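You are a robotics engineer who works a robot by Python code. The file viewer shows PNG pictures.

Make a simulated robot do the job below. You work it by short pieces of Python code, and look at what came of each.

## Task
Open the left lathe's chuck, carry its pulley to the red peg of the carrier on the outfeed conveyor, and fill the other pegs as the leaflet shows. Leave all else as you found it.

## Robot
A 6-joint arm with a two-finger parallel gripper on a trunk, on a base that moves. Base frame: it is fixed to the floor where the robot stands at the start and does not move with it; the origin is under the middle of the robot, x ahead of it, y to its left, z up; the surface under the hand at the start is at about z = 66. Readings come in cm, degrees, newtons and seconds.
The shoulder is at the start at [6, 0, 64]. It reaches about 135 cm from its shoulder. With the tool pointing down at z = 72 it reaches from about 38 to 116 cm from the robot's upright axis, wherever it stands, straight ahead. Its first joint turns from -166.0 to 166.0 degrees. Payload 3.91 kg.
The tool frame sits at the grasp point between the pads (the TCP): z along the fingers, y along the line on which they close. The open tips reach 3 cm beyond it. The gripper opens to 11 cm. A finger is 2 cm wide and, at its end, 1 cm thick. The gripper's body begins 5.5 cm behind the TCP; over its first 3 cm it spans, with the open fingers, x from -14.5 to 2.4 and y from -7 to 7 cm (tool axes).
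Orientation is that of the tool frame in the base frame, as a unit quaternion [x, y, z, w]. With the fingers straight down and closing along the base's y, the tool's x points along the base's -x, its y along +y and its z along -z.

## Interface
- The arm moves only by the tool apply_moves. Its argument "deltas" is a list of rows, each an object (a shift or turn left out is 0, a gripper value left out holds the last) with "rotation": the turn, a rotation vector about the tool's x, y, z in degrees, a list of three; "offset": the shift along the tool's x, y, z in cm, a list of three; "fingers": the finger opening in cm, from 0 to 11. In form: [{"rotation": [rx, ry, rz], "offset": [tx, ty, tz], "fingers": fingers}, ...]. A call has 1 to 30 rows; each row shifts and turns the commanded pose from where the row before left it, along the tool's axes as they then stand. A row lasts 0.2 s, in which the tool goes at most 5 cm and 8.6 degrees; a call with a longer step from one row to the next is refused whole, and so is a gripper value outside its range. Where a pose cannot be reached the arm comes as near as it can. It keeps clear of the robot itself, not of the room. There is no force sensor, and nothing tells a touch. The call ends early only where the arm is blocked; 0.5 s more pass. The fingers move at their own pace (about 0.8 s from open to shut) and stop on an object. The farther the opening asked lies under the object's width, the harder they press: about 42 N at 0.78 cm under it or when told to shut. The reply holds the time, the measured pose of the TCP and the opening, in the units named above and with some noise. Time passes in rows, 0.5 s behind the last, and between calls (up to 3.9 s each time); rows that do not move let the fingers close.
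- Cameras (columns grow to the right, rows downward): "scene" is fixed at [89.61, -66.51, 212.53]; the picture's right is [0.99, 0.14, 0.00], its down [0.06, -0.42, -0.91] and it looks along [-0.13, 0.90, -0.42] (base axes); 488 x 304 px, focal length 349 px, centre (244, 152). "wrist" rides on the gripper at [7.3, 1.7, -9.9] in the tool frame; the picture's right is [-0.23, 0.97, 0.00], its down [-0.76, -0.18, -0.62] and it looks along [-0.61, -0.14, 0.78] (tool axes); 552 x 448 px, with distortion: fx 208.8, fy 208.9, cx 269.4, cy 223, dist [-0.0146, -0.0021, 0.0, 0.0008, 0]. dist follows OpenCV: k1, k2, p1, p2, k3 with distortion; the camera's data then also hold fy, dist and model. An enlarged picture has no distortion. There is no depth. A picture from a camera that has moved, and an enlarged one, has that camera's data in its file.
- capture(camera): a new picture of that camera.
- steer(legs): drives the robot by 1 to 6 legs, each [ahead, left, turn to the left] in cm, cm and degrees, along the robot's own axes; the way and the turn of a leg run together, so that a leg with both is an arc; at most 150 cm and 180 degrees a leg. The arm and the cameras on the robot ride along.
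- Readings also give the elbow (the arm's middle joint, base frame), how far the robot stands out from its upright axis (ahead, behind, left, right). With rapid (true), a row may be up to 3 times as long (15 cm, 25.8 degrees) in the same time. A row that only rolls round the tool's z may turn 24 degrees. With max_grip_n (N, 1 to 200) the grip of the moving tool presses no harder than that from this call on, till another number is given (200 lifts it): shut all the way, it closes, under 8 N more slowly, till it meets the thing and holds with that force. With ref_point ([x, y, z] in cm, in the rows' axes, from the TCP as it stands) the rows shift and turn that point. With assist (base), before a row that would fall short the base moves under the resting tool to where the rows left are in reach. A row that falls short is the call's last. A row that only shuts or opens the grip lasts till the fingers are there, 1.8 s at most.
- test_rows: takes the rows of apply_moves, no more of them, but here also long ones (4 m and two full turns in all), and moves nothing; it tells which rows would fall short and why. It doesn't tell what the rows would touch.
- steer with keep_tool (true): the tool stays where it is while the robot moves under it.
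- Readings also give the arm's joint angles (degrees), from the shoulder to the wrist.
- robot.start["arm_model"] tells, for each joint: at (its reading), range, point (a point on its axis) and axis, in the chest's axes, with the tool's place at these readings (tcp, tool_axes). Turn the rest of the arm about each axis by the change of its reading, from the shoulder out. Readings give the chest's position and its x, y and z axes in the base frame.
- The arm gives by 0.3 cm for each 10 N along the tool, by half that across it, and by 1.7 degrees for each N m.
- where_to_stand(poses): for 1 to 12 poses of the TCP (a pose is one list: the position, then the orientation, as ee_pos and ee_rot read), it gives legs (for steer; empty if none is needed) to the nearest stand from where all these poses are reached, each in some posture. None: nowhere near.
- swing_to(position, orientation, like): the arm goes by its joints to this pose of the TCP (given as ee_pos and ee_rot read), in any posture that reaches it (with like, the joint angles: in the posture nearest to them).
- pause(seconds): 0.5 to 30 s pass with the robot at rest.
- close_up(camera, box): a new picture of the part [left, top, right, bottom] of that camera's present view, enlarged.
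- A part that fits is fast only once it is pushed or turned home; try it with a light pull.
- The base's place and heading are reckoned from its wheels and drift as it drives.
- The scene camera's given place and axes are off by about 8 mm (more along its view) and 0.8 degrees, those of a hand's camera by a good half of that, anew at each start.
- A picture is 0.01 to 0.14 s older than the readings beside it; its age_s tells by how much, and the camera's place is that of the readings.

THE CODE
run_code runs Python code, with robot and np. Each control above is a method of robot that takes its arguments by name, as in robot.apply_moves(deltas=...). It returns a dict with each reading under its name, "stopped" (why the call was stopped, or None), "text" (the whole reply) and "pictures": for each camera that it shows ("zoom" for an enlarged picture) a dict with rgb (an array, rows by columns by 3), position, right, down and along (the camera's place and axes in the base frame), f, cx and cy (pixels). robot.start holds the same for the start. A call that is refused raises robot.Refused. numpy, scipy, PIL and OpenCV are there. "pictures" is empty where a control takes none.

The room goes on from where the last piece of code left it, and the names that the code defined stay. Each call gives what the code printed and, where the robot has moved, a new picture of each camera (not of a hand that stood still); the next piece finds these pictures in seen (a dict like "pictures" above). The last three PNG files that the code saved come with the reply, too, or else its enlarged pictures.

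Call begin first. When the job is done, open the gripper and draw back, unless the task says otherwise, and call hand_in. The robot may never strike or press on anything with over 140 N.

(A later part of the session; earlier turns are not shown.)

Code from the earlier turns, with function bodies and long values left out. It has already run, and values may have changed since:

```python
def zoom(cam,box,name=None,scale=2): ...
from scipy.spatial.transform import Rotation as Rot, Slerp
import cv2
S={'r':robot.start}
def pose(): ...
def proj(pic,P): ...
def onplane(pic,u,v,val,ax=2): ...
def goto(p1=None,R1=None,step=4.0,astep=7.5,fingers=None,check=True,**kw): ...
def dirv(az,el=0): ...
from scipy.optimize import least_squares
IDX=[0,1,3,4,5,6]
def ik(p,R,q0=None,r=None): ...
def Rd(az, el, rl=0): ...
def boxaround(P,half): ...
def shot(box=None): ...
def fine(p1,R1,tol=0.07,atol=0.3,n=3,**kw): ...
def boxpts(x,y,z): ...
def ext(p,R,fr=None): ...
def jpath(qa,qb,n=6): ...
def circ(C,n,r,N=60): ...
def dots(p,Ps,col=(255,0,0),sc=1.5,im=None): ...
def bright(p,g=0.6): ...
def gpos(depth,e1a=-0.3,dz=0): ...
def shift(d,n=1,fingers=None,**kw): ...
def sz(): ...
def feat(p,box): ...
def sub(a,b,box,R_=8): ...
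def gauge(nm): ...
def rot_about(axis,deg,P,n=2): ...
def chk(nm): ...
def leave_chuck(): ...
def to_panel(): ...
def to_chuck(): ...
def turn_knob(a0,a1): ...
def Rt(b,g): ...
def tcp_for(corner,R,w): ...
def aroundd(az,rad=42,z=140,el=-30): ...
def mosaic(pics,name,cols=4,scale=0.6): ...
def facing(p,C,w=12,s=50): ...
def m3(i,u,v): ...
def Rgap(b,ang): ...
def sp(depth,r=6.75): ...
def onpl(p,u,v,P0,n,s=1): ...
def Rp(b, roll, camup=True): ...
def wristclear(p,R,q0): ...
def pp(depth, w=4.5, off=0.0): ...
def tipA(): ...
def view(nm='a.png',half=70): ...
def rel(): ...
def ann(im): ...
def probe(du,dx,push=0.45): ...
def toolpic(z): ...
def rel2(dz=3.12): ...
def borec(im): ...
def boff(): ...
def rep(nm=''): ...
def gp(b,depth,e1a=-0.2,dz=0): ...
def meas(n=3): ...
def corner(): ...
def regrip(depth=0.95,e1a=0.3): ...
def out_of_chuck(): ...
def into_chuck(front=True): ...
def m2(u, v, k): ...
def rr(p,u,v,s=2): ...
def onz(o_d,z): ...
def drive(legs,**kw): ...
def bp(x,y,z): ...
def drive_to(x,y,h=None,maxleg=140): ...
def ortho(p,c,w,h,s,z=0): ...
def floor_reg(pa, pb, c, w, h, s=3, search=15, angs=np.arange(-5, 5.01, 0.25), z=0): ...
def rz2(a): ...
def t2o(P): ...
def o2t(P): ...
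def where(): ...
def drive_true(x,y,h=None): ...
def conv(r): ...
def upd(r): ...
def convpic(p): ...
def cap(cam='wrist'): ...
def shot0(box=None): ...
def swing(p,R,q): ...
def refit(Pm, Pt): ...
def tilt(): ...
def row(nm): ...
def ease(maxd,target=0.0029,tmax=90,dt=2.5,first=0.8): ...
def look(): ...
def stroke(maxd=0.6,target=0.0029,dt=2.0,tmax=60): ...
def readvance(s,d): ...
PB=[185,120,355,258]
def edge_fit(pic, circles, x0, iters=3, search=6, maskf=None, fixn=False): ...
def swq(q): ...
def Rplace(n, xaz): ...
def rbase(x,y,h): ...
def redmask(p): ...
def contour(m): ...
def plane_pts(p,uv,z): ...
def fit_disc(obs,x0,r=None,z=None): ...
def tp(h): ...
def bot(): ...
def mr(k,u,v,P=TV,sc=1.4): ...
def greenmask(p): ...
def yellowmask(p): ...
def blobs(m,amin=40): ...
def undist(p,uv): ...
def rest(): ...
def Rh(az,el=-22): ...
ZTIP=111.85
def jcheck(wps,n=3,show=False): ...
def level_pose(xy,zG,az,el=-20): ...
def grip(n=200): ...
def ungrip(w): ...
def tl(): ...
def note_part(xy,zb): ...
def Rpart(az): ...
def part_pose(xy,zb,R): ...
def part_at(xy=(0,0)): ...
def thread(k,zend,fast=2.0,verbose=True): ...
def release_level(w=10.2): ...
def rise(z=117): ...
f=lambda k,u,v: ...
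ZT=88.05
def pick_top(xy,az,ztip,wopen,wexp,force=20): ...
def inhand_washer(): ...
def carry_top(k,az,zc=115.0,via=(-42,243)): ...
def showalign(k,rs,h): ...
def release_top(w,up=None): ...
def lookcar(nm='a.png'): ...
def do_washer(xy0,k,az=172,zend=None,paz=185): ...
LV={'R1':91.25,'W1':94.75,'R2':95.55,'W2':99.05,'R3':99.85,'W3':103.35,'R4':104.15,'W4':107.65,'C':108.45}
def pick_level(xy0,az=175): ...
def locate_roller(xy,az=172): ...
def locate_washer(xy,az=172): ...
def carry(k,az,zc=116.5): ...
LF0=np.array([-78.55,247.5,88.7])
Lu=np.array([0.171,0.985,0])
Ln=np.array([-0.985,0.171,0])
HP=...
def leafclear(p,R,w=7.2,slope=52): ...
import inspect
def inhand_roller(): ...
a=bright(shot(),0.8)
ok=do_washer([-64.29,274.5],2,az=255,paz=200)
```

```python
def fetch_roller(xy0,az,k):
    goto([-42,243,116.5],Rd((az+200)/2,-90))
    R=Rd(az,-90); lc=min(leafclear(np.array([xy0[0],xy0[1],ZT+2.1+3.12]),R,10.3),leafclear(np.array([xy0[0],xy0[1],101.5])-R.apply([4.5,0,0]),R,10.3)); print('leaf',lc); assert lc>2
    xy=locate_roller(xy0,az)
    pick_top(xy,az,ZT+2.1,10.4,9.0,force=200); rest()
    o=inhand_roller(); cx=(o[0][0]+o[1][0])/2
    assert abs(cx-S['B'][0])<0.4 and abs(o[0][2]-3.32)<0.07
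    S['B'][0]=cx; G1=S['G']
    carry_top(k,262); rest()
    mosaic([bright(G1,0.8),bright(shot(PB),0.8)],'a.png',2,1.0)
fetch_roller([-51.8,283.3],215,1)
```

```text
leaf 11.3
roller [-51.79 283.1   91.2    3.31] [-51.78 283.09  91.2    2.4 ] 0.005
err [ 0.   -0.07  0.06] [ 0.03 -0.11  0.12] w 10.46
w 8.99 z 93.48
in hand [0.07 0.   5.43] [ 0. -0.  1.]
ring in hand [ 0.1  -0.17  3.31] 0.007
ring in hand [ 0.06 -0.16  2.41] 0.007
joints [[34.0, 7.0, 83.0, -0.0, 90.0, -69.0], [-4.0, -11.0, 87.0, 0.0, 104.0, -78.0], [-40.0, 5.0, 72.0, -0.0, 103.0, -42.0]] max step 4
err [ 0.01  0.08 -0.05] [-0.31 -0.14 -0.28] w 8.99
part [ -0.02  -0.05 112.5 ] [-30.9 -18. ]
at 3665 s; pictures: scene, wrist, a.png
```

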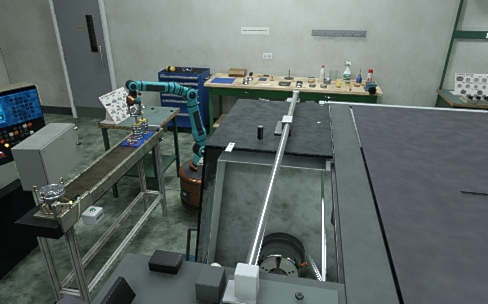

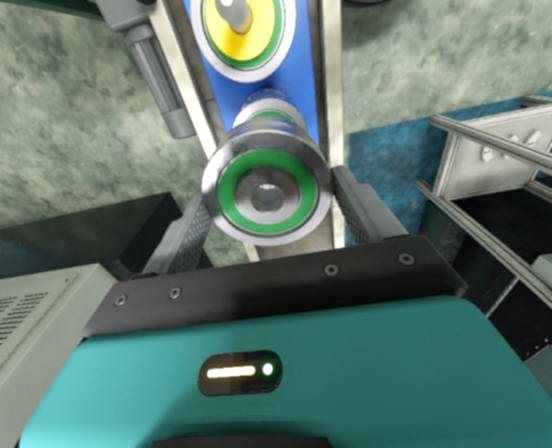

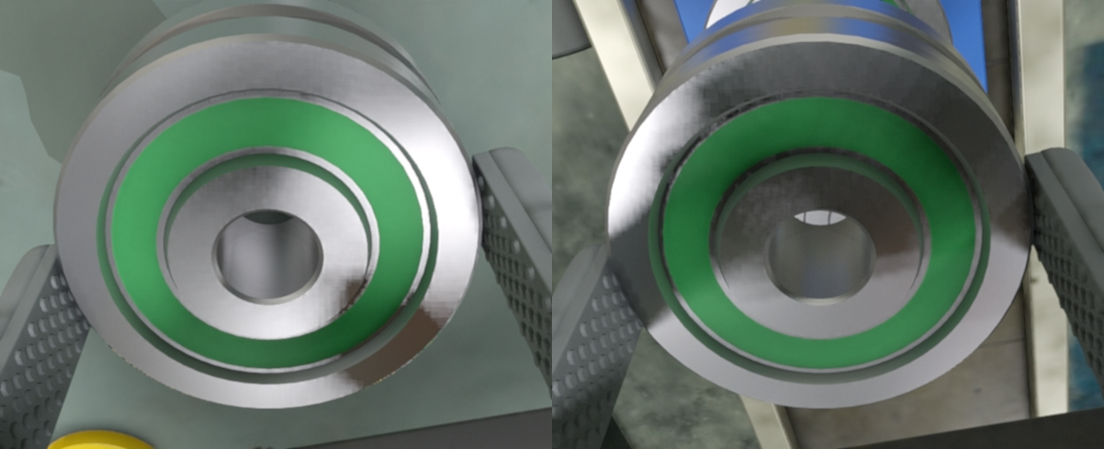

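```python
ok=thread(1,LV['R4']+0.3,fast=1.0,verbose=True); print(ok)
a=bright(shot(),0.8)
if ok:
    release_top(10.3); goto([-42,235,117],Rd(230,-90)); rest()
mosaic([a,zoom('scene',[115,112,165,147])],'a.png',2,1.3)
```

```text
z 111.8 [ -0.06   0.06 111.76] [0. 0.] 8.99
  z 111.1 [ -0.1    0.04 111.07] [0. 0.] 8.99
  z 110.4 [ -0.1    0.06 110.37] [ 1. -1.] 8.99
  z 109.7 [  0.02  -0.   109.69] [ 3. -3.] 8.99
    give [ 0.08 -0.07] [ 2. -1.]
  z 109.0 [  0.     0.03 108.89] [0. 0.] 8.99
  z 108.3 [ -0.05  -0.11 108.21] [0. 0.] 8.99
  z 107.6 [ -0.07  -0.06 107.66] [0. 0.] 8.99
  z 106.6 [ -0.05   0.04 106.58] [0. 0.] 8.99
  z 105.6 [  0.09   0.01 105.48] [1. 0.] 8.99
  z 104.6 [  0.11   0.02 104.86] [5. 3.] 8.99
    give [0.12 0.08] [5. 2.]
  z 104.5 [  0.11   0.05 104.86] [4. 1.] 8.99
    give [0.1  0.03] [4. 1.]
threaded [  0.11   0.05 104.86] corr [0.3  0.04]
True
at 3679 s; pictures: scene, wrist, a.png
```

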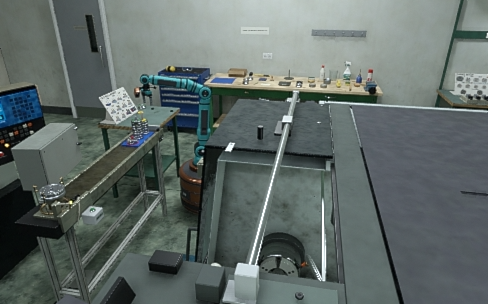

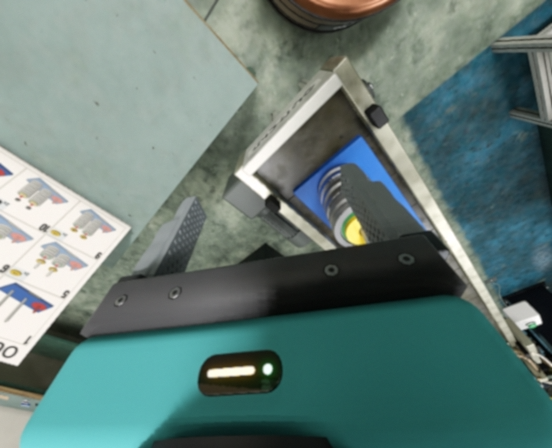

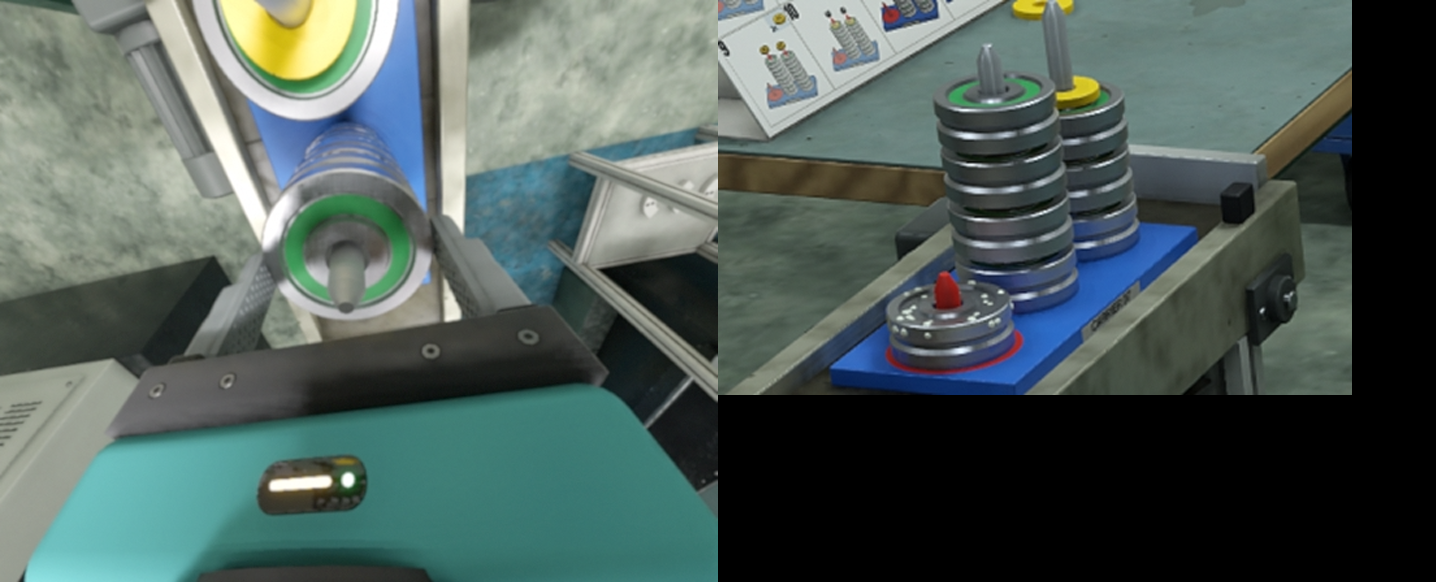

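```python
def pathclear(wps,w=10.4):
    p0,R0=pose(); out=[]
    for p1,R1 in wps:
        p1=np.array(p1,float); rv=(R0.inv()*R1).as_rotvec()
        out.append(min(leafclear(p0+(p1-p0)*t,R0*Rot.from_rotvec(rv*t),w) for t in np.linspace(0,1,25))); p0,R0=p1,R1
    return out
xy0=np.array([-71.9,301.4])
for az in (130,145,160):
    R=Rd(az,-90)
    wps=[([-42,243,116.5],Rd(180,-90)),([-52,290,110],R),(np.array([*xy0,101.5])-R.apply([4.5,0,0]),R),([*xy0,93.3],R),([*xy0,106.3],R),([-52,285,115],Rd(170,-90)),([-42,243,120],Rd(262,-90))]
    print(az,pathclear(wps)); jcheck(wps)
```

```text
130 [np.float64(37.4), np.float64(22.2), np.float64(8.7), np.float64(5.8), np.float64(5.8), np.float64(8.3), np.float64(23.5)]
joints [[-4.0, -12.0, 92.0, 0.0, 100.0, 3.0], [38.0, 12.0, 73.0, 0.0, 95.0, 11.0], [37.0, 50.0, 19.0, 0.0, 111.0, 13.0], [36.0, 37.0, 53.0, 0.0, 90.0, 14.0], [36.0, 43.0, 28.0, 0.0, 109.0, 14.0], [35.0, 10.0, 70.0, 0.0, 100.0, -25.0], [-4.0, -11.0, 87.0, 0.0, 104.0, -79.0]] max step 17
145 [np.float64(37.4), np.float64(20.4), np.float64(7.6), np.float64(5.9), np.float64(5.9), np.float64(8.4), np.float64(23.5)]
joints [[-4.0, -12.0, 92.0, 0.0, 100.0, 3.0], [38.0, 12.0, 73.0, 0.0, 95.0, -4.0], [36.0, 51.0, 17.0, 0.0, 112.0, -1.0], [36.0, 37.0, 53.0, 0.0, 90.0, -1.0], [36.0, 43.0, 28.0, 0.0, 109.0, -1.0], [35.0, 10.0, 70.0, 0.0, 100.0, -25.0], [-4.0, -11.0, 87.0, 0.0, 104.0, -79.0]] max step 18
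160 [np.float64(37.4), np.float64(19.4), np.float64(6.5), np.float64(5.6), np.float64(5.6), np.float64(8.4), np.float64(23.5)]
joints [[-4.0, -12.0, 92.0, 0.0, 100.0, 3.0], [38.0, 12.0, 73.0, 0.0, 95.0, -19.0], [35.0, 50.0, 19.0, 0.0, 111.0, -16.0], [36.0, 37.0, 53.0, 0.0, 90.0, -16.0], [36.0, 43.0, 28.0, 0.0, 109.0, -16.0], [35.0, 10.0, 70.0, 0.0, 100.0, -25.0], [-4.0, -11.0, 87.0, 0.0, 104.0, -79.0]] max step 17
at 3679 s; pictures: none, as the robot has not moved
```

```python
def locate_roller2(xy,R,p):
    goto(p,R); rest()
    z=shot(boxaround(np.array([xy[0],xy[1],91.2]),75)); S['z']=z
    m=cv2.morphologyEx(greenmask(z),cv2.MORPH_OPEN,np.ones((13,13),np.uint8))
    best=None
    for c,k in blobs(m,2000):
        x,res=fit_disc([(z,c)],[xy[0],xy[1],91.2,3.3],z=91.2); x2,res2=fit_disc([(z,k)],[xy[0],xy[1],91.2,2.4],z=91.2)
        print('roller',x.round(2),x2.round(2),round(res,3))
        if abs(x[3]-3.3)<0.1 and abs(x2[3]-2.4)<0.1 and np.linalg.norm(x[:2]-x2[:2])<0.12 and np.linalg.norm(x[:2]-xy)<1.5: best=(x[:2]+x2[:2])/2
    assert best is not None,'roller fit failed'
    return best
az=145; R=Rd(az,-90)
goto([-42,243,116.5],Rd(180,-90)); goto([-52,288,108],R)
pl=np.array([*xy0,99.5])-R.apply([1,0,0]); jcheck([(pl,R)])
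xy=locate_roller2(xy0,R,pl); print(xy)
mosaic([bright(S['z'],0.8),bright(shot(),0.8)],'a.png',2,1.0)
```

```text
joints [[36.0, 40.0, 41.0, -0.0, 99.0, -1.0]] max step 7
roller [-71.7  301.26  91.2    3.33] [-71.67 301.25  91.2    2.39] 0.006
[-71.69 301.26]
at 3687 s; pictures: scene, wrist, a.png
```

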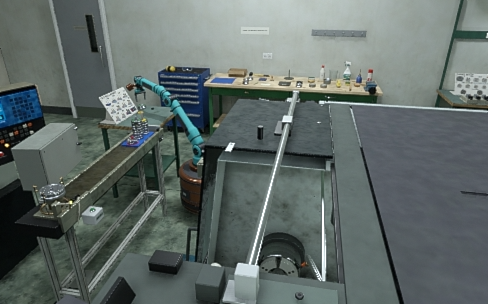

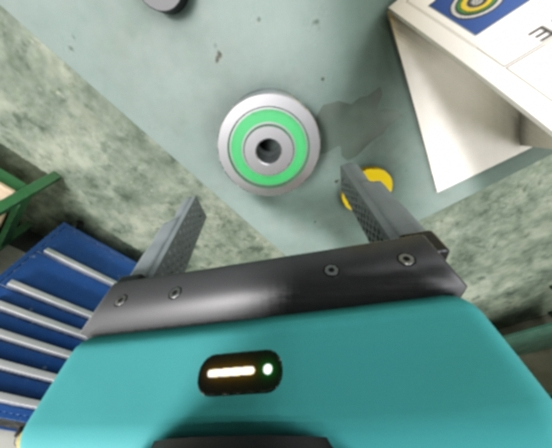

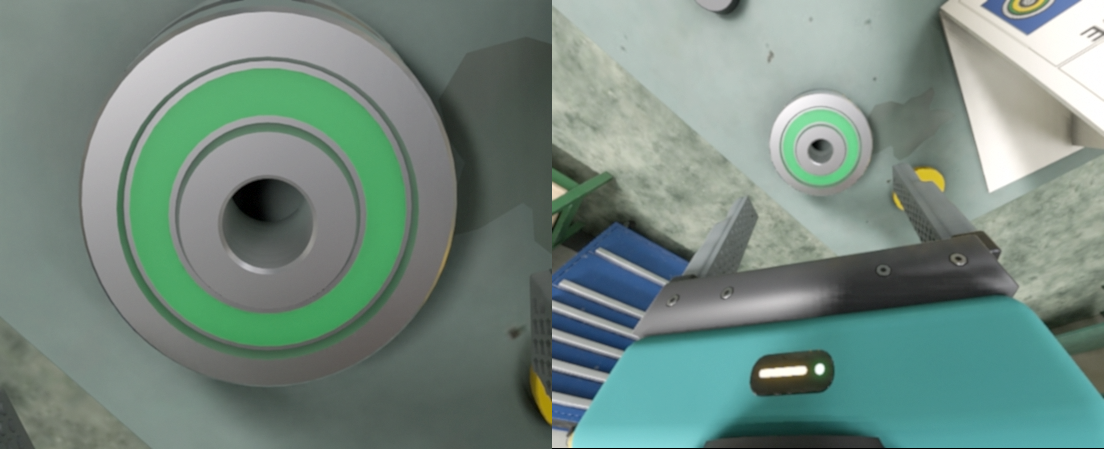

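```python
pick_top(xy,az,ZT+2.0,10.4,9.0,force=200); rest()
o=inhand_roller(); cx=(o[0][0]+o[1][0])/2
assert abs(cx-S['B'][0])<0.4 and abs(o[0][2]-3.32)<0.07
S['B'][0]=cx; G1=S['G']
R=pose()[1]; goto(part_pose([-66,298],96,R),R,step=2.5); goto(part_pose([-52,285],101,Rd(170,-90)),Rd(170,-90))
carry_top(2,262); rest()
mosaic([bright(G1,0.8),bright(shot(PB),0.8)],'a.png',2,1.0)
```

```text
err [-0.05 -0.01  0.02] [ 0.    0.   -0.03] w 10.39
w 8.97 z 93.29
in hand [-0.27 -0.12  5.24] [0. 0. 1.]
ring in hand [-0.15 -0.08  3.31] 0.006
ring in hand [-0.13 -0.09  2.36] 0.005
joints [[35.0, 8.0, 81.0, 0.0, 90.0, -25.0], [-4.0, -11.0, 87.0, 0.0, 104.0, -79.0], [-32.0, -3.0, 80.0, 0.0, 102.0, -50.0]] max step 4
err [ 0.05 -0.02 -0.06] [ 0.29 -0.15  0.37] w 8.97
part [ -0.06  -0.   112.51] [-25.4 -10.6]
at 3706 s; pictures: scene, wrist, a.png
```

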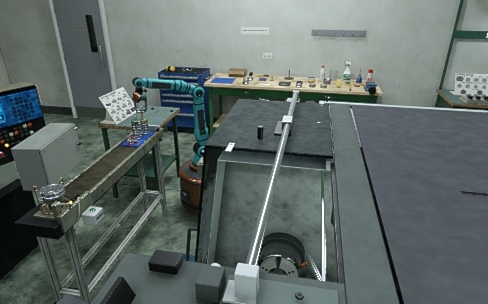

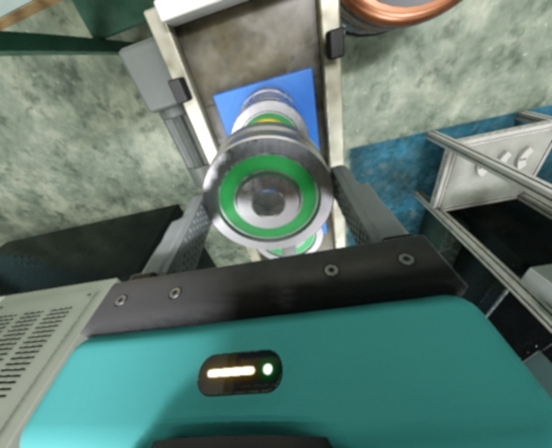

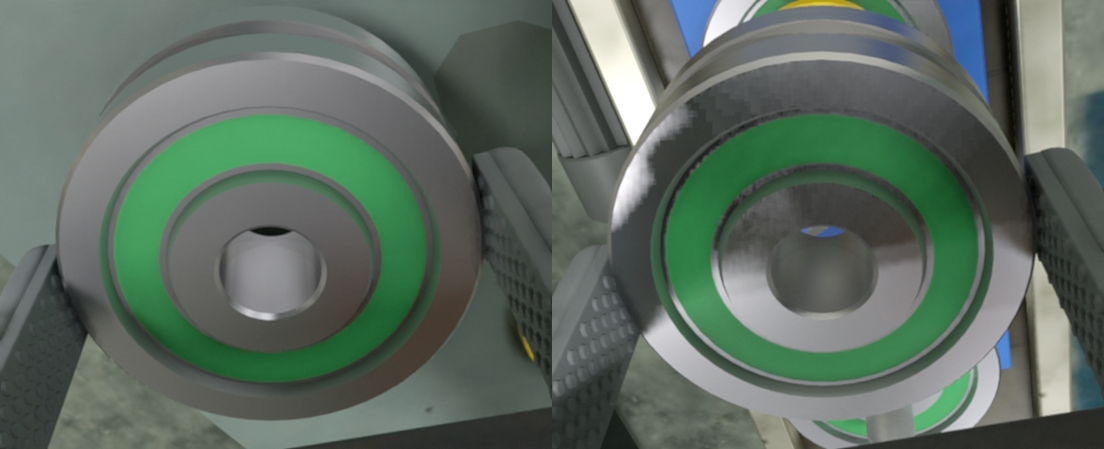

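```python
LV.update(R4=104.8,W4=108.3,C=109.2)
ok=thread(2,LV['R4']+0.1,fast=0.8,verbose=True); print(ok)
a=bright(shot(),0.8)
if ok:
    release_top(10.3); goto([-42,235,117],Rd(230,-90)); rest()
mosaic([a,zoom('scene',[115,112,165,147])],'a.png',2,1.3)
```

```text
z 111.8 [  0.14   0.13 111.88] [-0.  1.] 8.97
  z 111.1 [  0.28   0.04 111.18] [1. 1.] 8.97
  z 110.4 [  0.14   0.01 110.44] [-1.  0.] 8.97
  z 109.7 [  0.18   0.04 109.82] [-1.  0.] 8.97
  z 109.0 [  0.13   0.04 109.09] [-3. -1.] 8.97
    give [-0.07 -0.03] [-2. -0.]
  z 108.3 [  0.22  -0.03 108.43] [0. 0.] 8.97
  z 107.6 [  0.18   0.   107.6 ] [1. 1.] 8.97
  z 106.8 [  0.05   0.06 106.83] [0. 0.] 8.97
  z 106.0 [  0.11   0.01 105.96] [1. 1.] 8.97
  z 105.2 [  0.13  -0.04 105.15] [1. 1.] 8.97
  z 104.9 [  0.1   -0.07 104.75] [1. 1.] 8.97
threaded [  0.1   -0.07 104.75] corr [-0.07 -0.03]
True
at 3719 s; pictures: scene, wrist, a.png
```

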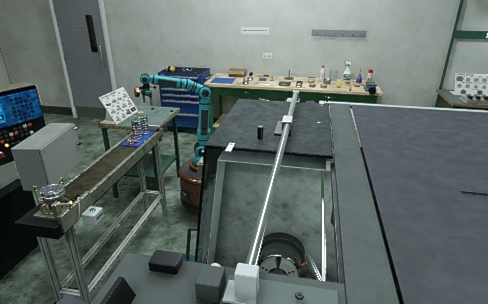

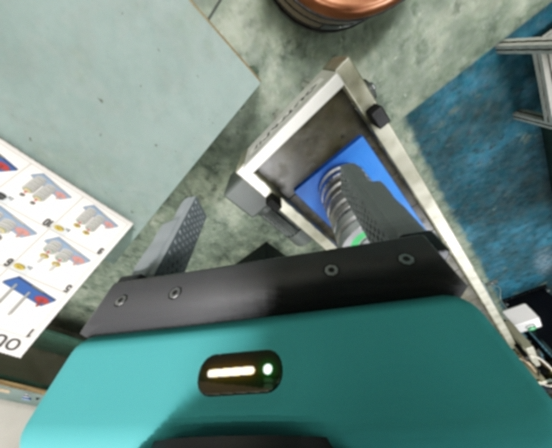

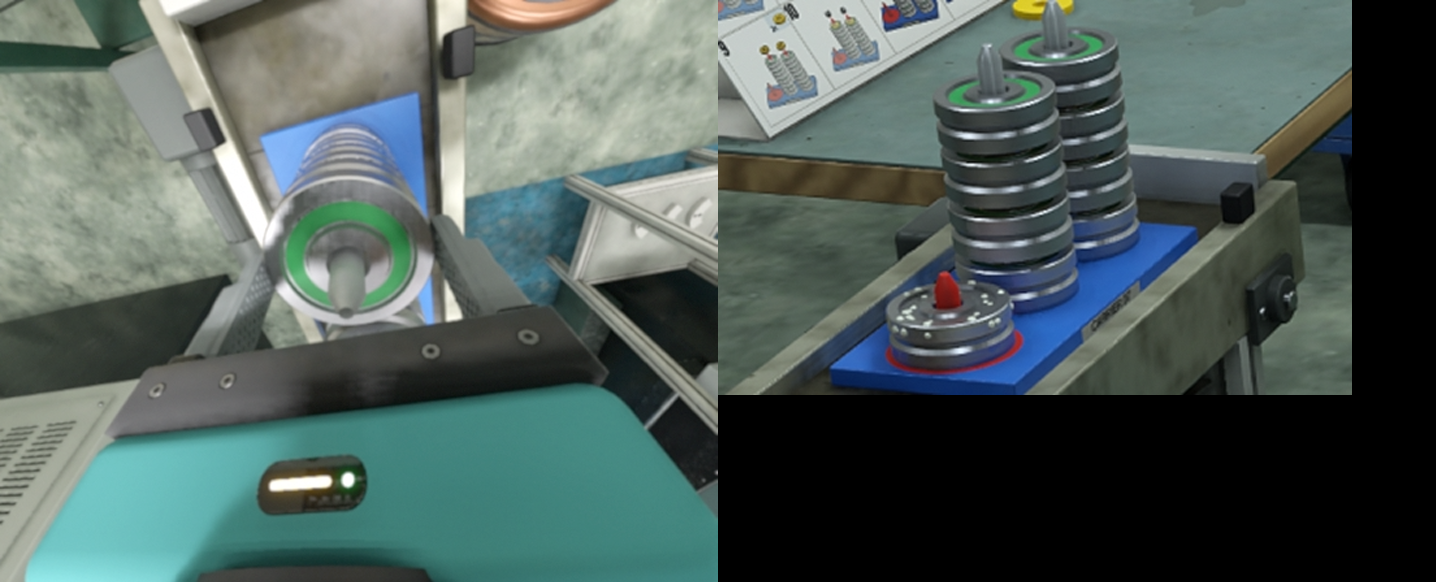

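```python
print(robot.start['arm_model']['range'])
def slantpose(xy,az,el,lift=0.12,xo=0.3):
    R=Rd(az,el); th=np.radians(90+el)
    # point on the tip edge (tool x=xo) is over xy; lowest corner (tool x=1) is 'lift' above the table
    z=ZT+lift+(1-xo)*np.sin(th)
    return np.array([xy[0],xy[1],z])-R.apply([xo,0,3.12]),R
for xy_,azs in (((-68.23,284.27),(160,170,180,350)),((-84.4,298.3),(100,120,135,150,165))):
    for az in azs:
        for el in (-90,-80,-72,-65):
            p,R=slantpose(xy_,az,el); q,e=ik(p,R,np.array([36,40,0,41,0,99,-1. if az<300 else 150]))
            print(xy_,az,el,'leaf',leafclear(p,R,7.0),'ik',round(e,2),q.round()[IDX])
print(HP.min(0),HP.max(0))
```

```text
[[-164.0, 164.0], [-84.0, 118.0], [0.0, 0.0], [2.0, 147.0], [-164.0, 164.0], [-115.0, 115.0], [-172.0, 172.0]]
(-68.23, 284.27) 160 -90 leaf -4.3 ik 0.0 [28. 23. 78.  0. 80. -8.]
(-68.23, 284.27) 160 -80 leaf -1.1 ik 0.0 [28. 18. 84.  2. 68. -9.]
(-68.23, 284.27) 160 -72 leaf 1.5 ik 0.0 [ 29.  15.  89.   3.  58. -10.]
(-68.23, 284.27) 160 -65 leaf 1.7 ik 0.0 [ 29.  13.  93.   5.  49. -12.]
(-68.23, 284.27) 170 -90 leaf -3.8 ik 0.0 [ 28.  22.  78.   0.  80. -18.]
(-68.23, 284.27) 170 -80 leaf -0.6 ik 0.0 [ 29.  19.  84.   4.  68. -20.]
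(-68.23, 284.27) 170 -72 leaf 2.0 ik 0.0 [ 30.  16.  88.   7.  59. -23.]
(-68.23, 284.27) 170 -65 leaf 2.4 ik 0.0 [ 30.  13.  92.  11.  51. -26.]
(-68.23, 284.27) 180 -90 leaf -4.3 ik 0.0 [ 28.  22.  78.   0.  80. -28.]
(-68.23, 284.27) 180 -80 leaf -1.1 ik 0.0 [ 29.  19.  83.   5.  69. -31.]
(-68.23, 284.27) 180 -72 leaf 1.5 ik 0.0 [ 30.  16.  88.  10.  61. -35.]
(-68.23, 284.27) 180 -65 leaf 1.8 ik 0.0 [ 32.  14.  92.  16.  54. -39.]
(-68.23, 284.27) 350 -90 leaf 2.7 ik 0.0 [ 28.  22.  79.   0.  79. 162.]
(-68.23, 284.27) 350 -80 leaf 0.6 ik 0.0 [ 27.  26.  73.  -3.  91. 163.]
(-68.23, 284.27) 350 -72 leaf -1.5 ik 0.0 [ 27.  29.  68.  -5. 100. 163.]
(-68.23, 284.27) 350 -65 leaf -3.3 ik 0.0 [ 26.  32.  64.  -7. 108. 163.]
(-84.4, 298.3) 100 -90 leaf -4.6 ik 0.0 [ 31.  52.  26.   0. 101.  49.]
(-84.4, 298.3) 100 -80 leaf -5.0 ik 0.0 [29. 46. 39. -8. 89. 50.]
(-84.4, 298.3) 100 -72 leaf -8.7 ik 0.0 [ 27.  42.  46. -14.  81.  53.]
(-84.4, 298.3) 100 -65 leaf -11.0 ik 0.0 [ 26.  40.  52. -21.  74.  57.]
(-84.4, 298.3) 120 -90 leaf -2.4 ik 0.0 [ 31.  53.  26.   0. 101.  29.]
(-84.4, 298.3) 120 -80 leaf -8.9 ik 0.0 [30. 44. 42. -5. 85. 30.]
(-84.4, 298.3) 120 -72 leaf -8.7 ik 0.0 [ 29.  40.  50. -10.  74.  32.]
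(-84.4, 298.3) 120 -65 leaf -8.6 ik 0.0 [ 28.  37.  57. -14.  65.  35.]
(-84.4, 298.3) 135 -90 leaf -0.1 ik 0.0 [ 31.  53.  26.   0. 102.  14.]
(-84.4, 298.3) 135 -80 leaf -7.3 ik 0.0 [30. 44. 43. -3. 84. 15.]
(-84.4, 298.3) 135 -72 leaf -6.9 ik 0.0 [30. 39. 52. -5. 72. 16.]
(-84.4, 298.3) 135 -65 leaf -7.6 ik 0.0 [29. 35. 59. -7. 61. 18.]
(-84.4, 298.3) 150 -90 leaf -6.5 ik 0.0 [ 31.  53.  26.   0. 102.  -1.]
(-84.4, 298.3) 150 -80 leaf -5.7 ik 0.0 [31. 44. 43.  0. 83. -1.]
(-84.4, 298.3) 150 -72 leaf -6.5 ik 0.0 [31. 38. 53.  0. 71. -1.]
(-84.4, 298.3) 150 -65 leaf -5.9 ik 0.0 [31. 35. 60.  1. 60. -1.]
(-84.4, 298.3) 165 -90 leaf 0.1 ik 0.0 [ 31.  53.  26.   0. 102. -16.]
(-84.4, 298.3) 165 -80 leaf -1.7 ik 0.0 [ 31.  44.  43.   3.  84. -17.]
(-84.4, 298.3) 165 -72 leaf -3.5 ik 0.0 [ 32.  39.  52.   5.  72. -18.]
(-84.4, 298.3) 165 -65 leaf -3.2 ik 0.0 [ 32.  35.  59.   8.  62. -20.]
[-15.5  -7.  -15.5] [ 9.7  7.  -5.5]
at 3719 s; pictures: none, as the robot has not moved
```

```python
def locate_washer2(xy,p,R,tol=1.0):
    goto(p,R); rest()
    P=np.array([xy[0],xy[1],88.8]); z=shot(boxaround(P,55)); c0=proj(z,P)[0]; S['z']=z
    c,k=min([b for b in blobs(yellowmask(z),2000)],key=lambda b:np.linalg.norm(b[0].mean(0)-c0))
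    x,res=fit_disc([(z,c)],[*P,2.8],z=ZT+0.68); x2,_=fit_disc([(z,k)],[*P,0.9],z=ZT+0.4)
    print('washer',x.round(2),x2.round(2),round(res,3))
    return x,x2
xy0=np.array([-68.23,284.27]); az=170; el=-68
pg,R=slantpose(xy0,az,el)
pl=pg+np.array([*(dirv(az,0)[:2]*1.5),6.0])
wps=[([-42,243,116.5],Rd(180,-90)),([-55,282,105],R),(pl,R),(pg,R)]
print(pathclear(wps,7.2)); jcheck(wps)
goto(*wps[0],fingers=7.2); goto(*wps[1])
x,x2=locate_washer2(xy0,pl,R)
mosaic([bright(S['z'],0.8),bright(shot(),0.8)],'a.png',2,1.0)
```

```text
[np.float64(37.4), np.float64(20.5), np.float64(4.7), np.float64(2.3)]
joints [[-4.0, -12.0, 92.0, 0.0, 100.0, 3.0], [34.0, 2.0, 92.0, 10.0, 66.0, -27.0], [30.0, 15.0, 84.0, 8.0, 61.0, -23.0], [30.0, 14.0, 91.0, 9.0, 54.0, -24.0]] max step 5
washer [-68.02 284.15  88.73   2.88] [-68.09 284.17  88.45   0.81] 0.051
at 3726 s; pictures: scene, wrist, a.png
```

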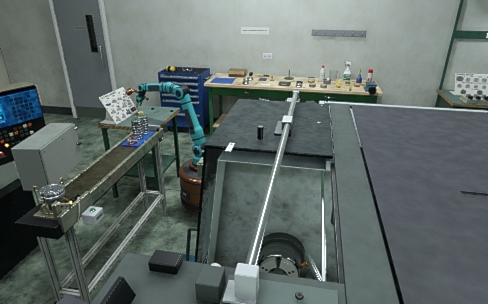

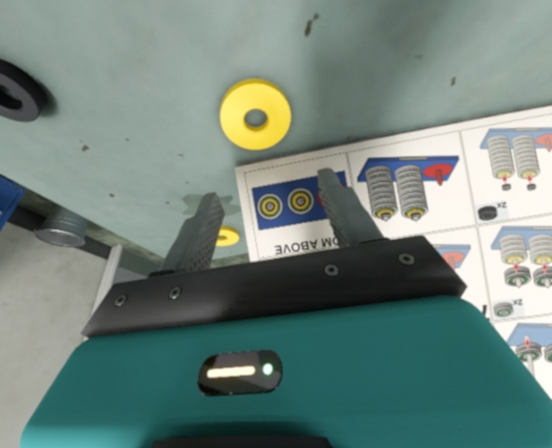

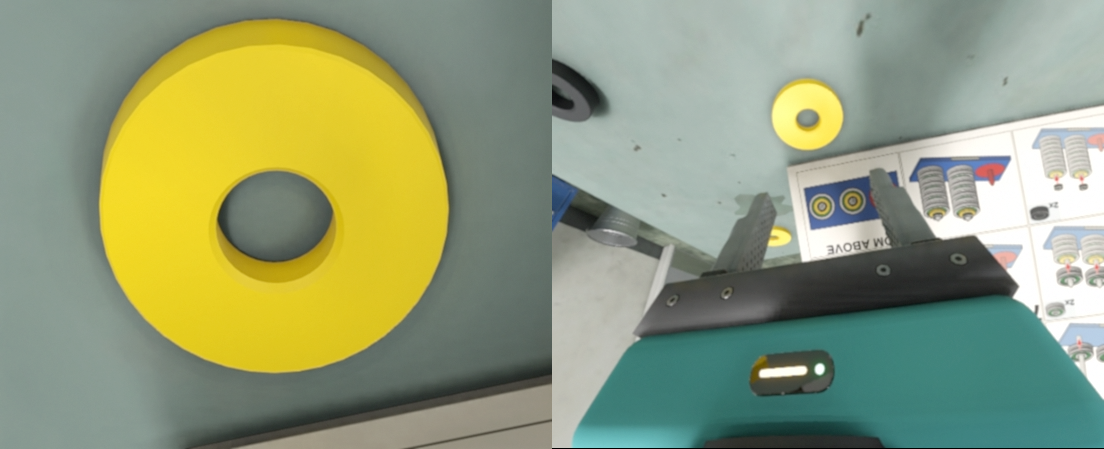

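```python
def pick_slant(xy,az,el,wopen,wexp,lift=0.15,xo=0.3,force=20,off=(0,0,0)):
    p,R=slantpose(xy,az,el,lift,xo); p=p+np.array(off,float)
    goto(p+[0,0,4.5],R,fingers=wopen); fine(p+[0,0,1.2],R,step=1.5,n=1); b=tl()
    shift([0,0,-(pose()[0][2]-p[2])],2); d=tl()-b; print('load',d)
    if np.linalg.norm(d)>2.5: print('touch?',d); shift([0,0,0.15],1); print(tl()-b)
    w=grip(force); print('w',w,'z',pose()[0][2],p[2]); assert abs(w-wexp)<0.35,w
    note_part(np.array(xy)+np.array(off[:2]),ZT); shift([0,0,3],3)
def inhand_w2():
    # hole centre in the part's own frame (z along the part's axis, downward)
    G=toolpic(shot(PB)); n=S['n']; ex=np.array([n[2],0,-n[0]]); M=np.array([ex,[0,1,0],n]); q=dict(G)
    for k in ['position','right','down','along']: q[k]=M@np.array(G[k])
    B=M@S['B']; zt=B[2]-0.8; c0=proj(q,[B[0],0,zt])[0]
    c,k=min(blobs(yellowmask(q),4000),key=lambda b:np.linalg.norm(b[1].mean(0)-c0))
    top=k[k[:,1]<k[:,1].mean()-8]; bot_=k[k[:,1]>k[:,1].mean()+8]
    P=np.vstack([plane_pts(q,top,zt+0.1)[:,:2],plane_pts(q,bot_,zt+0.7)[:,:2]])
    s=least_squares(lambda x:np.linalg.norm(P-x[:2],axis=1)-x[2],[B[0],0,0.95],loss='cauchy',f_scale=0.03)
    print('hole in hand',s.x.round(2),'was',B.round(2)); S['G']=G
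    if abs(s.x[0]-B[0])<0.5: B[0]=s.x[0]; S['B']=M.T@B
xy=np.array([-68.2,284.2])
pick_slant(xy,az,el,7.0,5.5); rest(); inhand_w2(); print(grip(200))
mosaic([bright(S['G'],0.8),bright(shot(),0.8)],'a.png',2,1.0)
```

```text
err [0.05 0.1  0.15] [-0.25  0.41  0.07] w 6.99
load [0.9 1.1]
w 5.47 z 91.48 91.46742021966429
in hand [0.58 0.01 3.46] [0.37 0.   0.93]
hole in hand [-0.6  -0.01  0.95] was [-0.75  0.    3.43]
5.47
at 3733 s; pictures: scene, wrist, a.png
```

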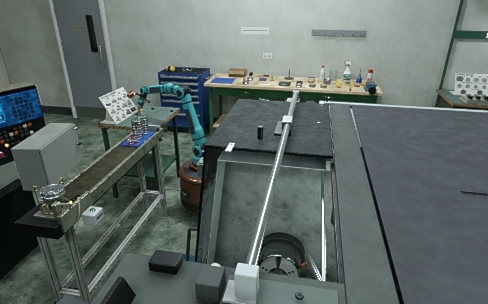

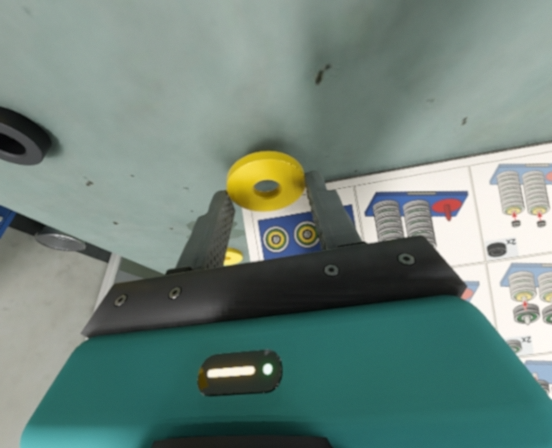

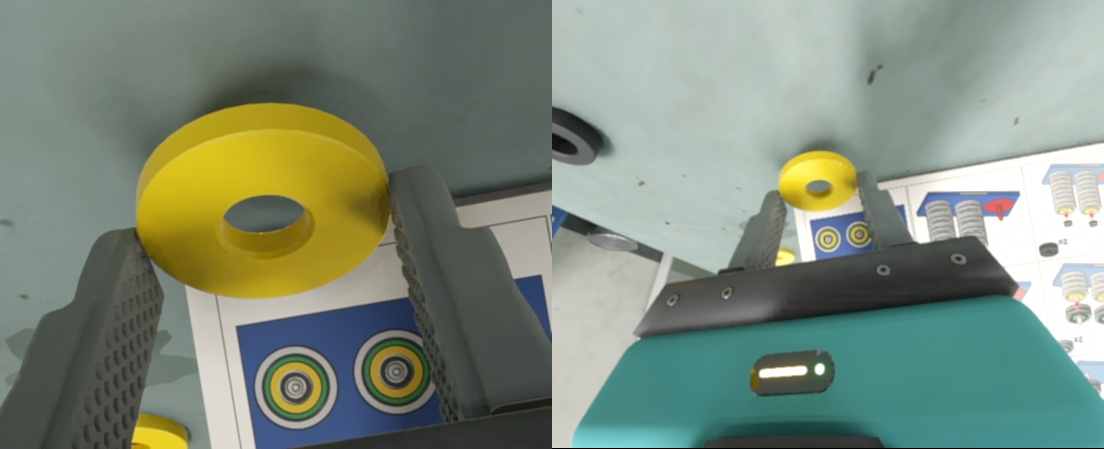

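```python
R=pose()[1]; goto(part_pose([-60,283],96,R),R,step=2.5)
carry_top(1,185); inhand_w2()
ok=thread(1,LV['W4']+0.3,fast=0.7,verbose=True); print(ok)
if ok: release_top(7.0)
lookcar()
```

```text
joints [[33.0, 6.0, 88.0, 9.0, 67.0, -25.0], [-3.0, -19.0, 97.0, 1.0, 80.0, -2.0], [-45.0, -3.0, 84.0, -14.0, 82.0, 39.0]] max step 5
err [-0.06 -0.09  0.01] [ 0.23  0.07 -0.36] w 5.47
part [  0.07   0.07 112.44] [-22.3 -12.4]
hole in hand [-0.6  0.   1. ] was [-0.6   0.    3.43]
  z 111.7 [  0.14   0.1  111.7 ] [0. 0.] 5.47
  z 111.0 [  0.11   0.14 111.01] [0. 0.] 5.47
  z 110.3 [ -0.04   0.07 110.36] [0. 0.] 5.47
  z 109.6 [  0.15  -0.01 109.7 ] [0. 0.] 5.47
  z 108.9 [  0.12   0.08 108.94] [0. 0.] 5.47
  z 108.6 [  0.24   0.08 108.6 ] [0. 0.] 5.47
threaded [  0.24   0.08 108.6 ] corr [0. 0.]
True
at 3750 s; pictures: scene, wrist, a.png
```

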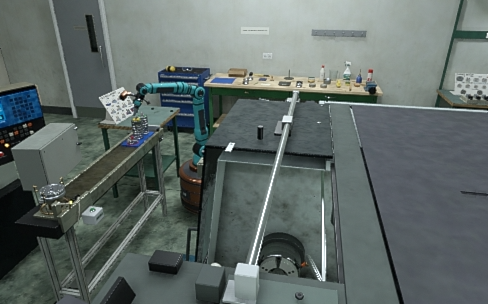

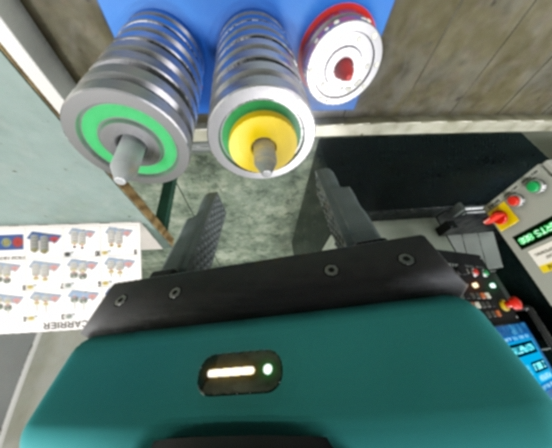

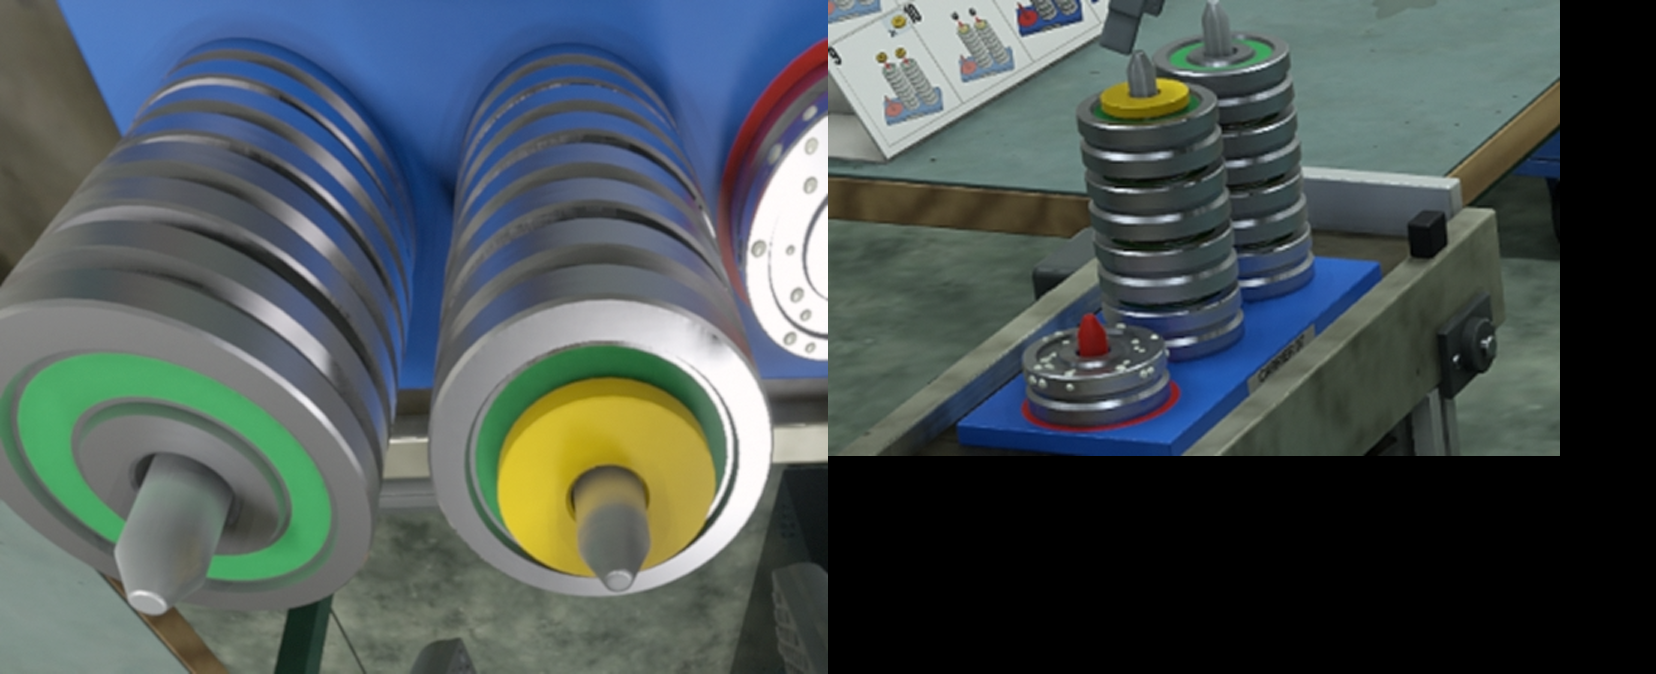

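```python
R=Rd(170,-72)
wps=[([-42,243,116.5],Rd(180,-80)),([-52,295,108],R),([-66,301,101],R),([-76,303,98],R)]
print(pathclear(wps,7.2)); jcheck(wps)
for w in wps[:3]: goto(*w)
rest(); V1=shot(); 
z1=shot(boxaround(np.array([-84.4,294,93]),130))
mosaic([bright(V1,0.8),bright(z1,0.8)],'a.png',2,1.4)
```

```text
[np.float64(40.0), np.float64(23.3), np.float64(10.6), np.float64(6.7)]
joints [[-4.0, -15.0, 95.0, -0.0, 90.0, 3.0], [44.0, 10.0, 79.0, 10.0, 76.0, -36.0], [40.0, 24.0, 66.0, 10.0, 74.0, -32.0], [37.0, 35.0, 51.0, 9.0, 77.0, -28.0]] max step 6
at 3760 s; pictures: scene, wrist, a.png
```

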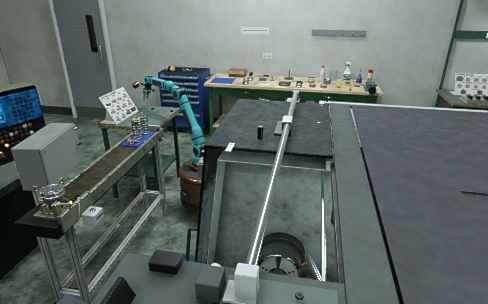

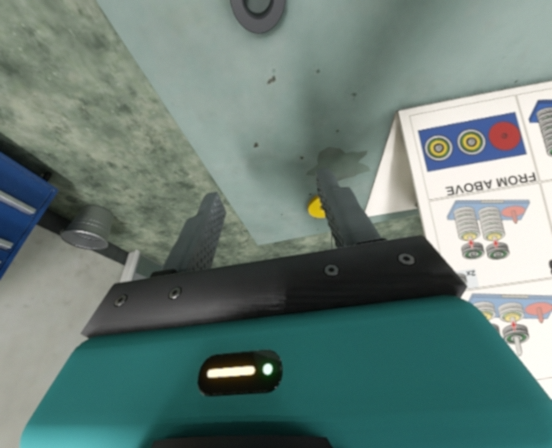

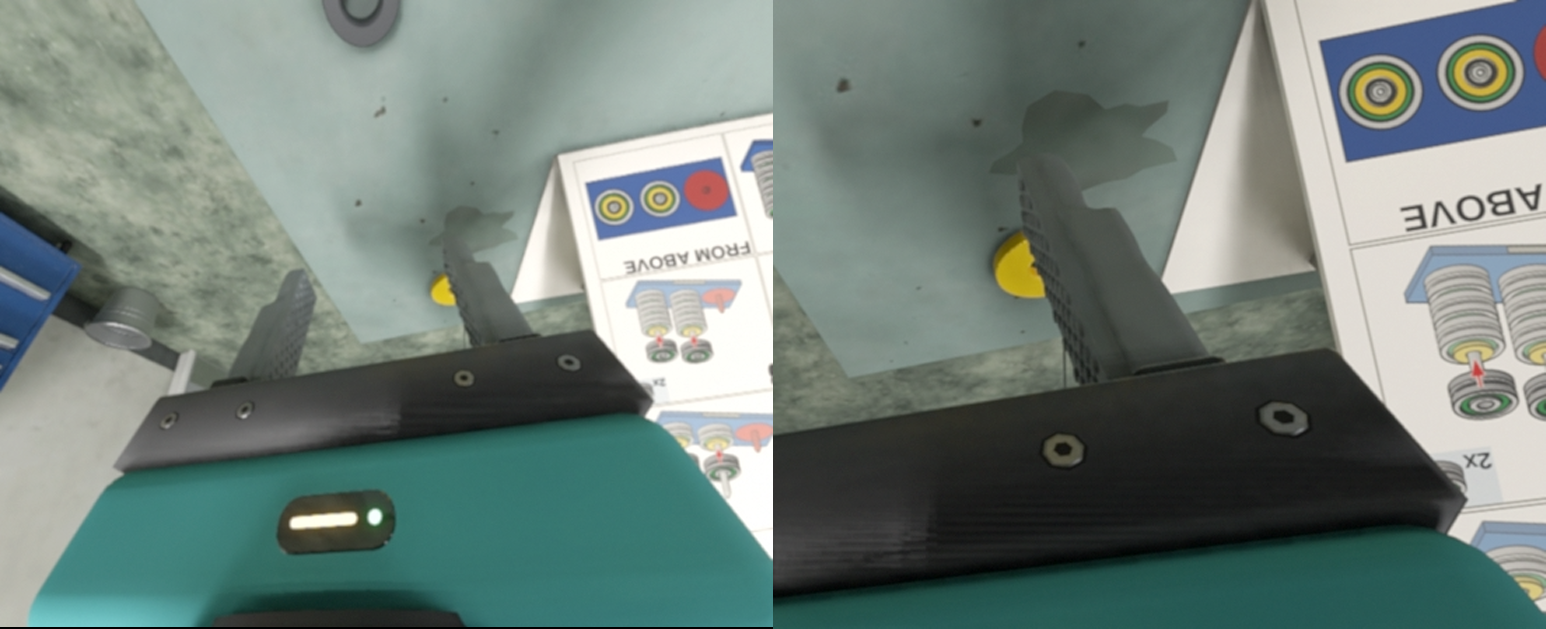

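```python
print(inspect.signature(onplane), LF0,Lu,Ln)
for nm,uv in [('front',(399,111)),('back',(366,216)),('tablecorner',(258,245)),('edge',(96,0))]:
    P=onplane(V1,*uv,ZT) if len(inspect.signature(onplane).parameters)>=4 else onplane(V1,uv,ZT)
    print(nm,np.round(P,2),'u',((P-LF0)@Lu).round(2),'n',((P-LF0)@Ln).round(2))
xy0=np.array([-84.4,298.3])
x,x2=locate_washer2(xy0,[-79,300.2,97.0],Rd(170,-76))
V2=shot()
mosaic([bright(S['z'],0.8),bright(V2,0.8)],'a.png',2,1.4)
```

```text
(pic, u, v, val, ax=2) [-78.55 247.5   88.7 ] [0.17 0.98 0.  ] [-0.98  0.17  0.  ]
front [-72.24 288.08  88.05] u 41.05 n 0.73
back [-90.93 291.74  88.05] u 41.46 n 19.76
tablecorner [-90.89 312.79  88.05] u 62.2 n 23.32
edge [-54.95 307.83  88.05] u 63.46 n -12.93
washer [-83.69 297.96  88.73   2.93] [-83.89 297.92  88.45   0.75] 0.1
at 3762 s; pictures: scene, wrist, a.png
```

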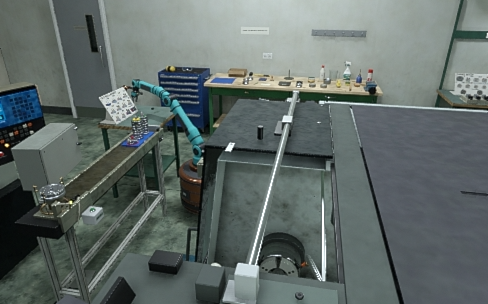

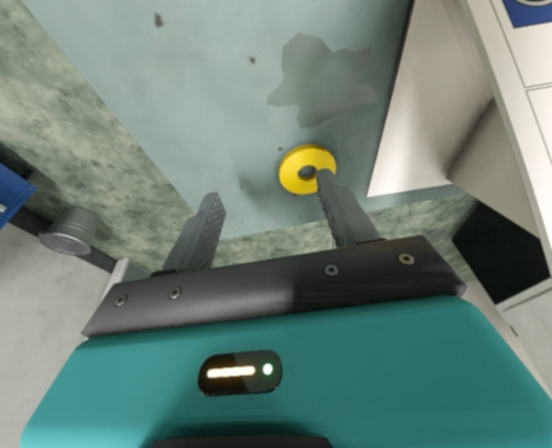

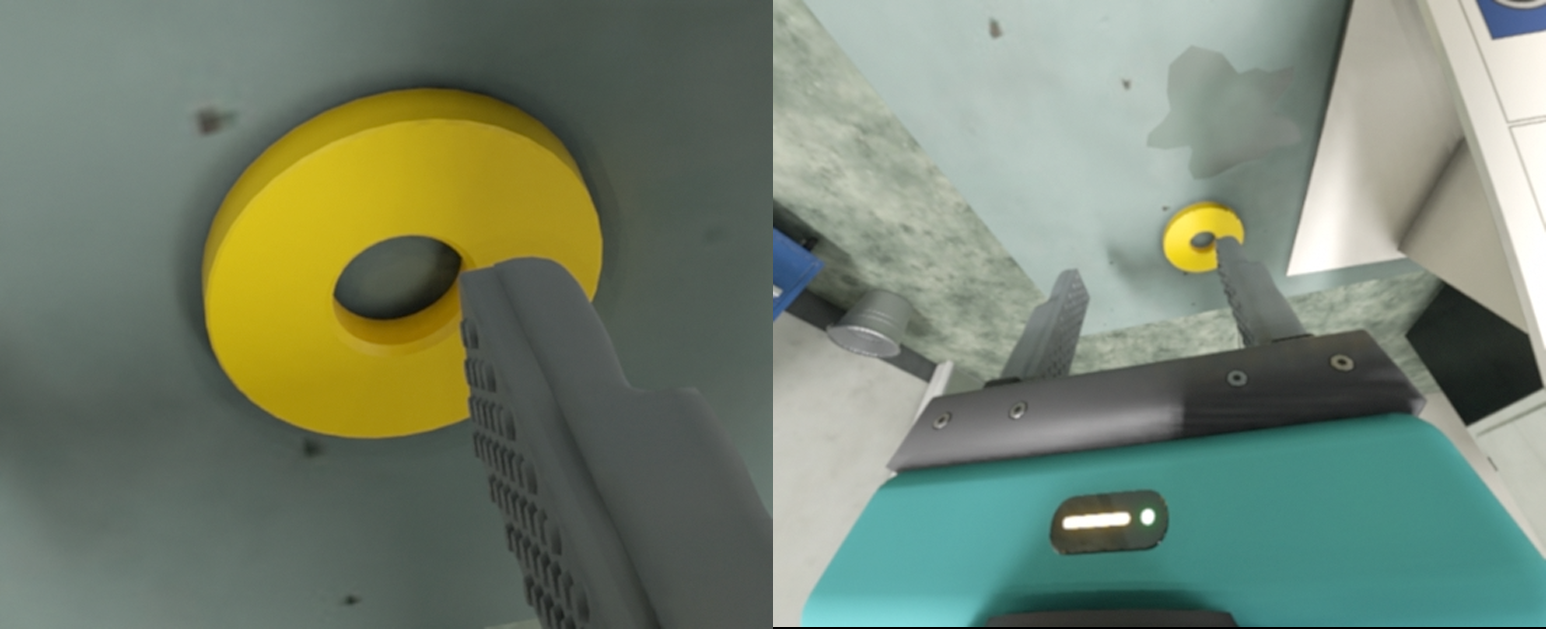

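```python
xy=np.array([-84.0,297.95]); az=170.2; el=-78; off=Lu*1.7
pg,R=slantpose(xy,az,el); pg=pg+off
print(pathclear([(pg+[0,0,4.5],R),(pg,R)],10.0)); jcheck([(pg+[0,0,4.5],R),(pg,R)])
ungrip(10.0)
x,x2=locate_washer2(xy,pg+[0,0,4.5],R)
z=S['z']; c0=proj(z,np.array([*xy,88.8]))[0]
c,k=min([b for b in blobs(yellowmask(z),2000)],key=lambda b:np.linalg.norm(b[0].mean(0)-c0))
print(fit_disc([(z,c)],[*xy,88.5,2.8],z=ZT+0.42))
V2=shot()
mosaic([bright(S['z'],0.8),bright(V2,0.8),zoom('scene',[95,80,155,125])],'a.png',3,1.1)
```

```text
[np.float64(1.8), np.float64(1.8)]
joints [[32.0, 44.0, 37.0, 5.0, 87.0, -23.0], [32.0, 42.0, 45.0, 5.0, 82.0, -23.0]] max step 4
washer [-83.77 297.77  88.73   2.87] [-83.84 297.78  88.45   0.82] 0.045
(array([-83.93, 297.8 ,  88.47,   2.92]), np.float64(0.045978637760520025))
at 3764 s; pictures: scene, wrist, a.png
```

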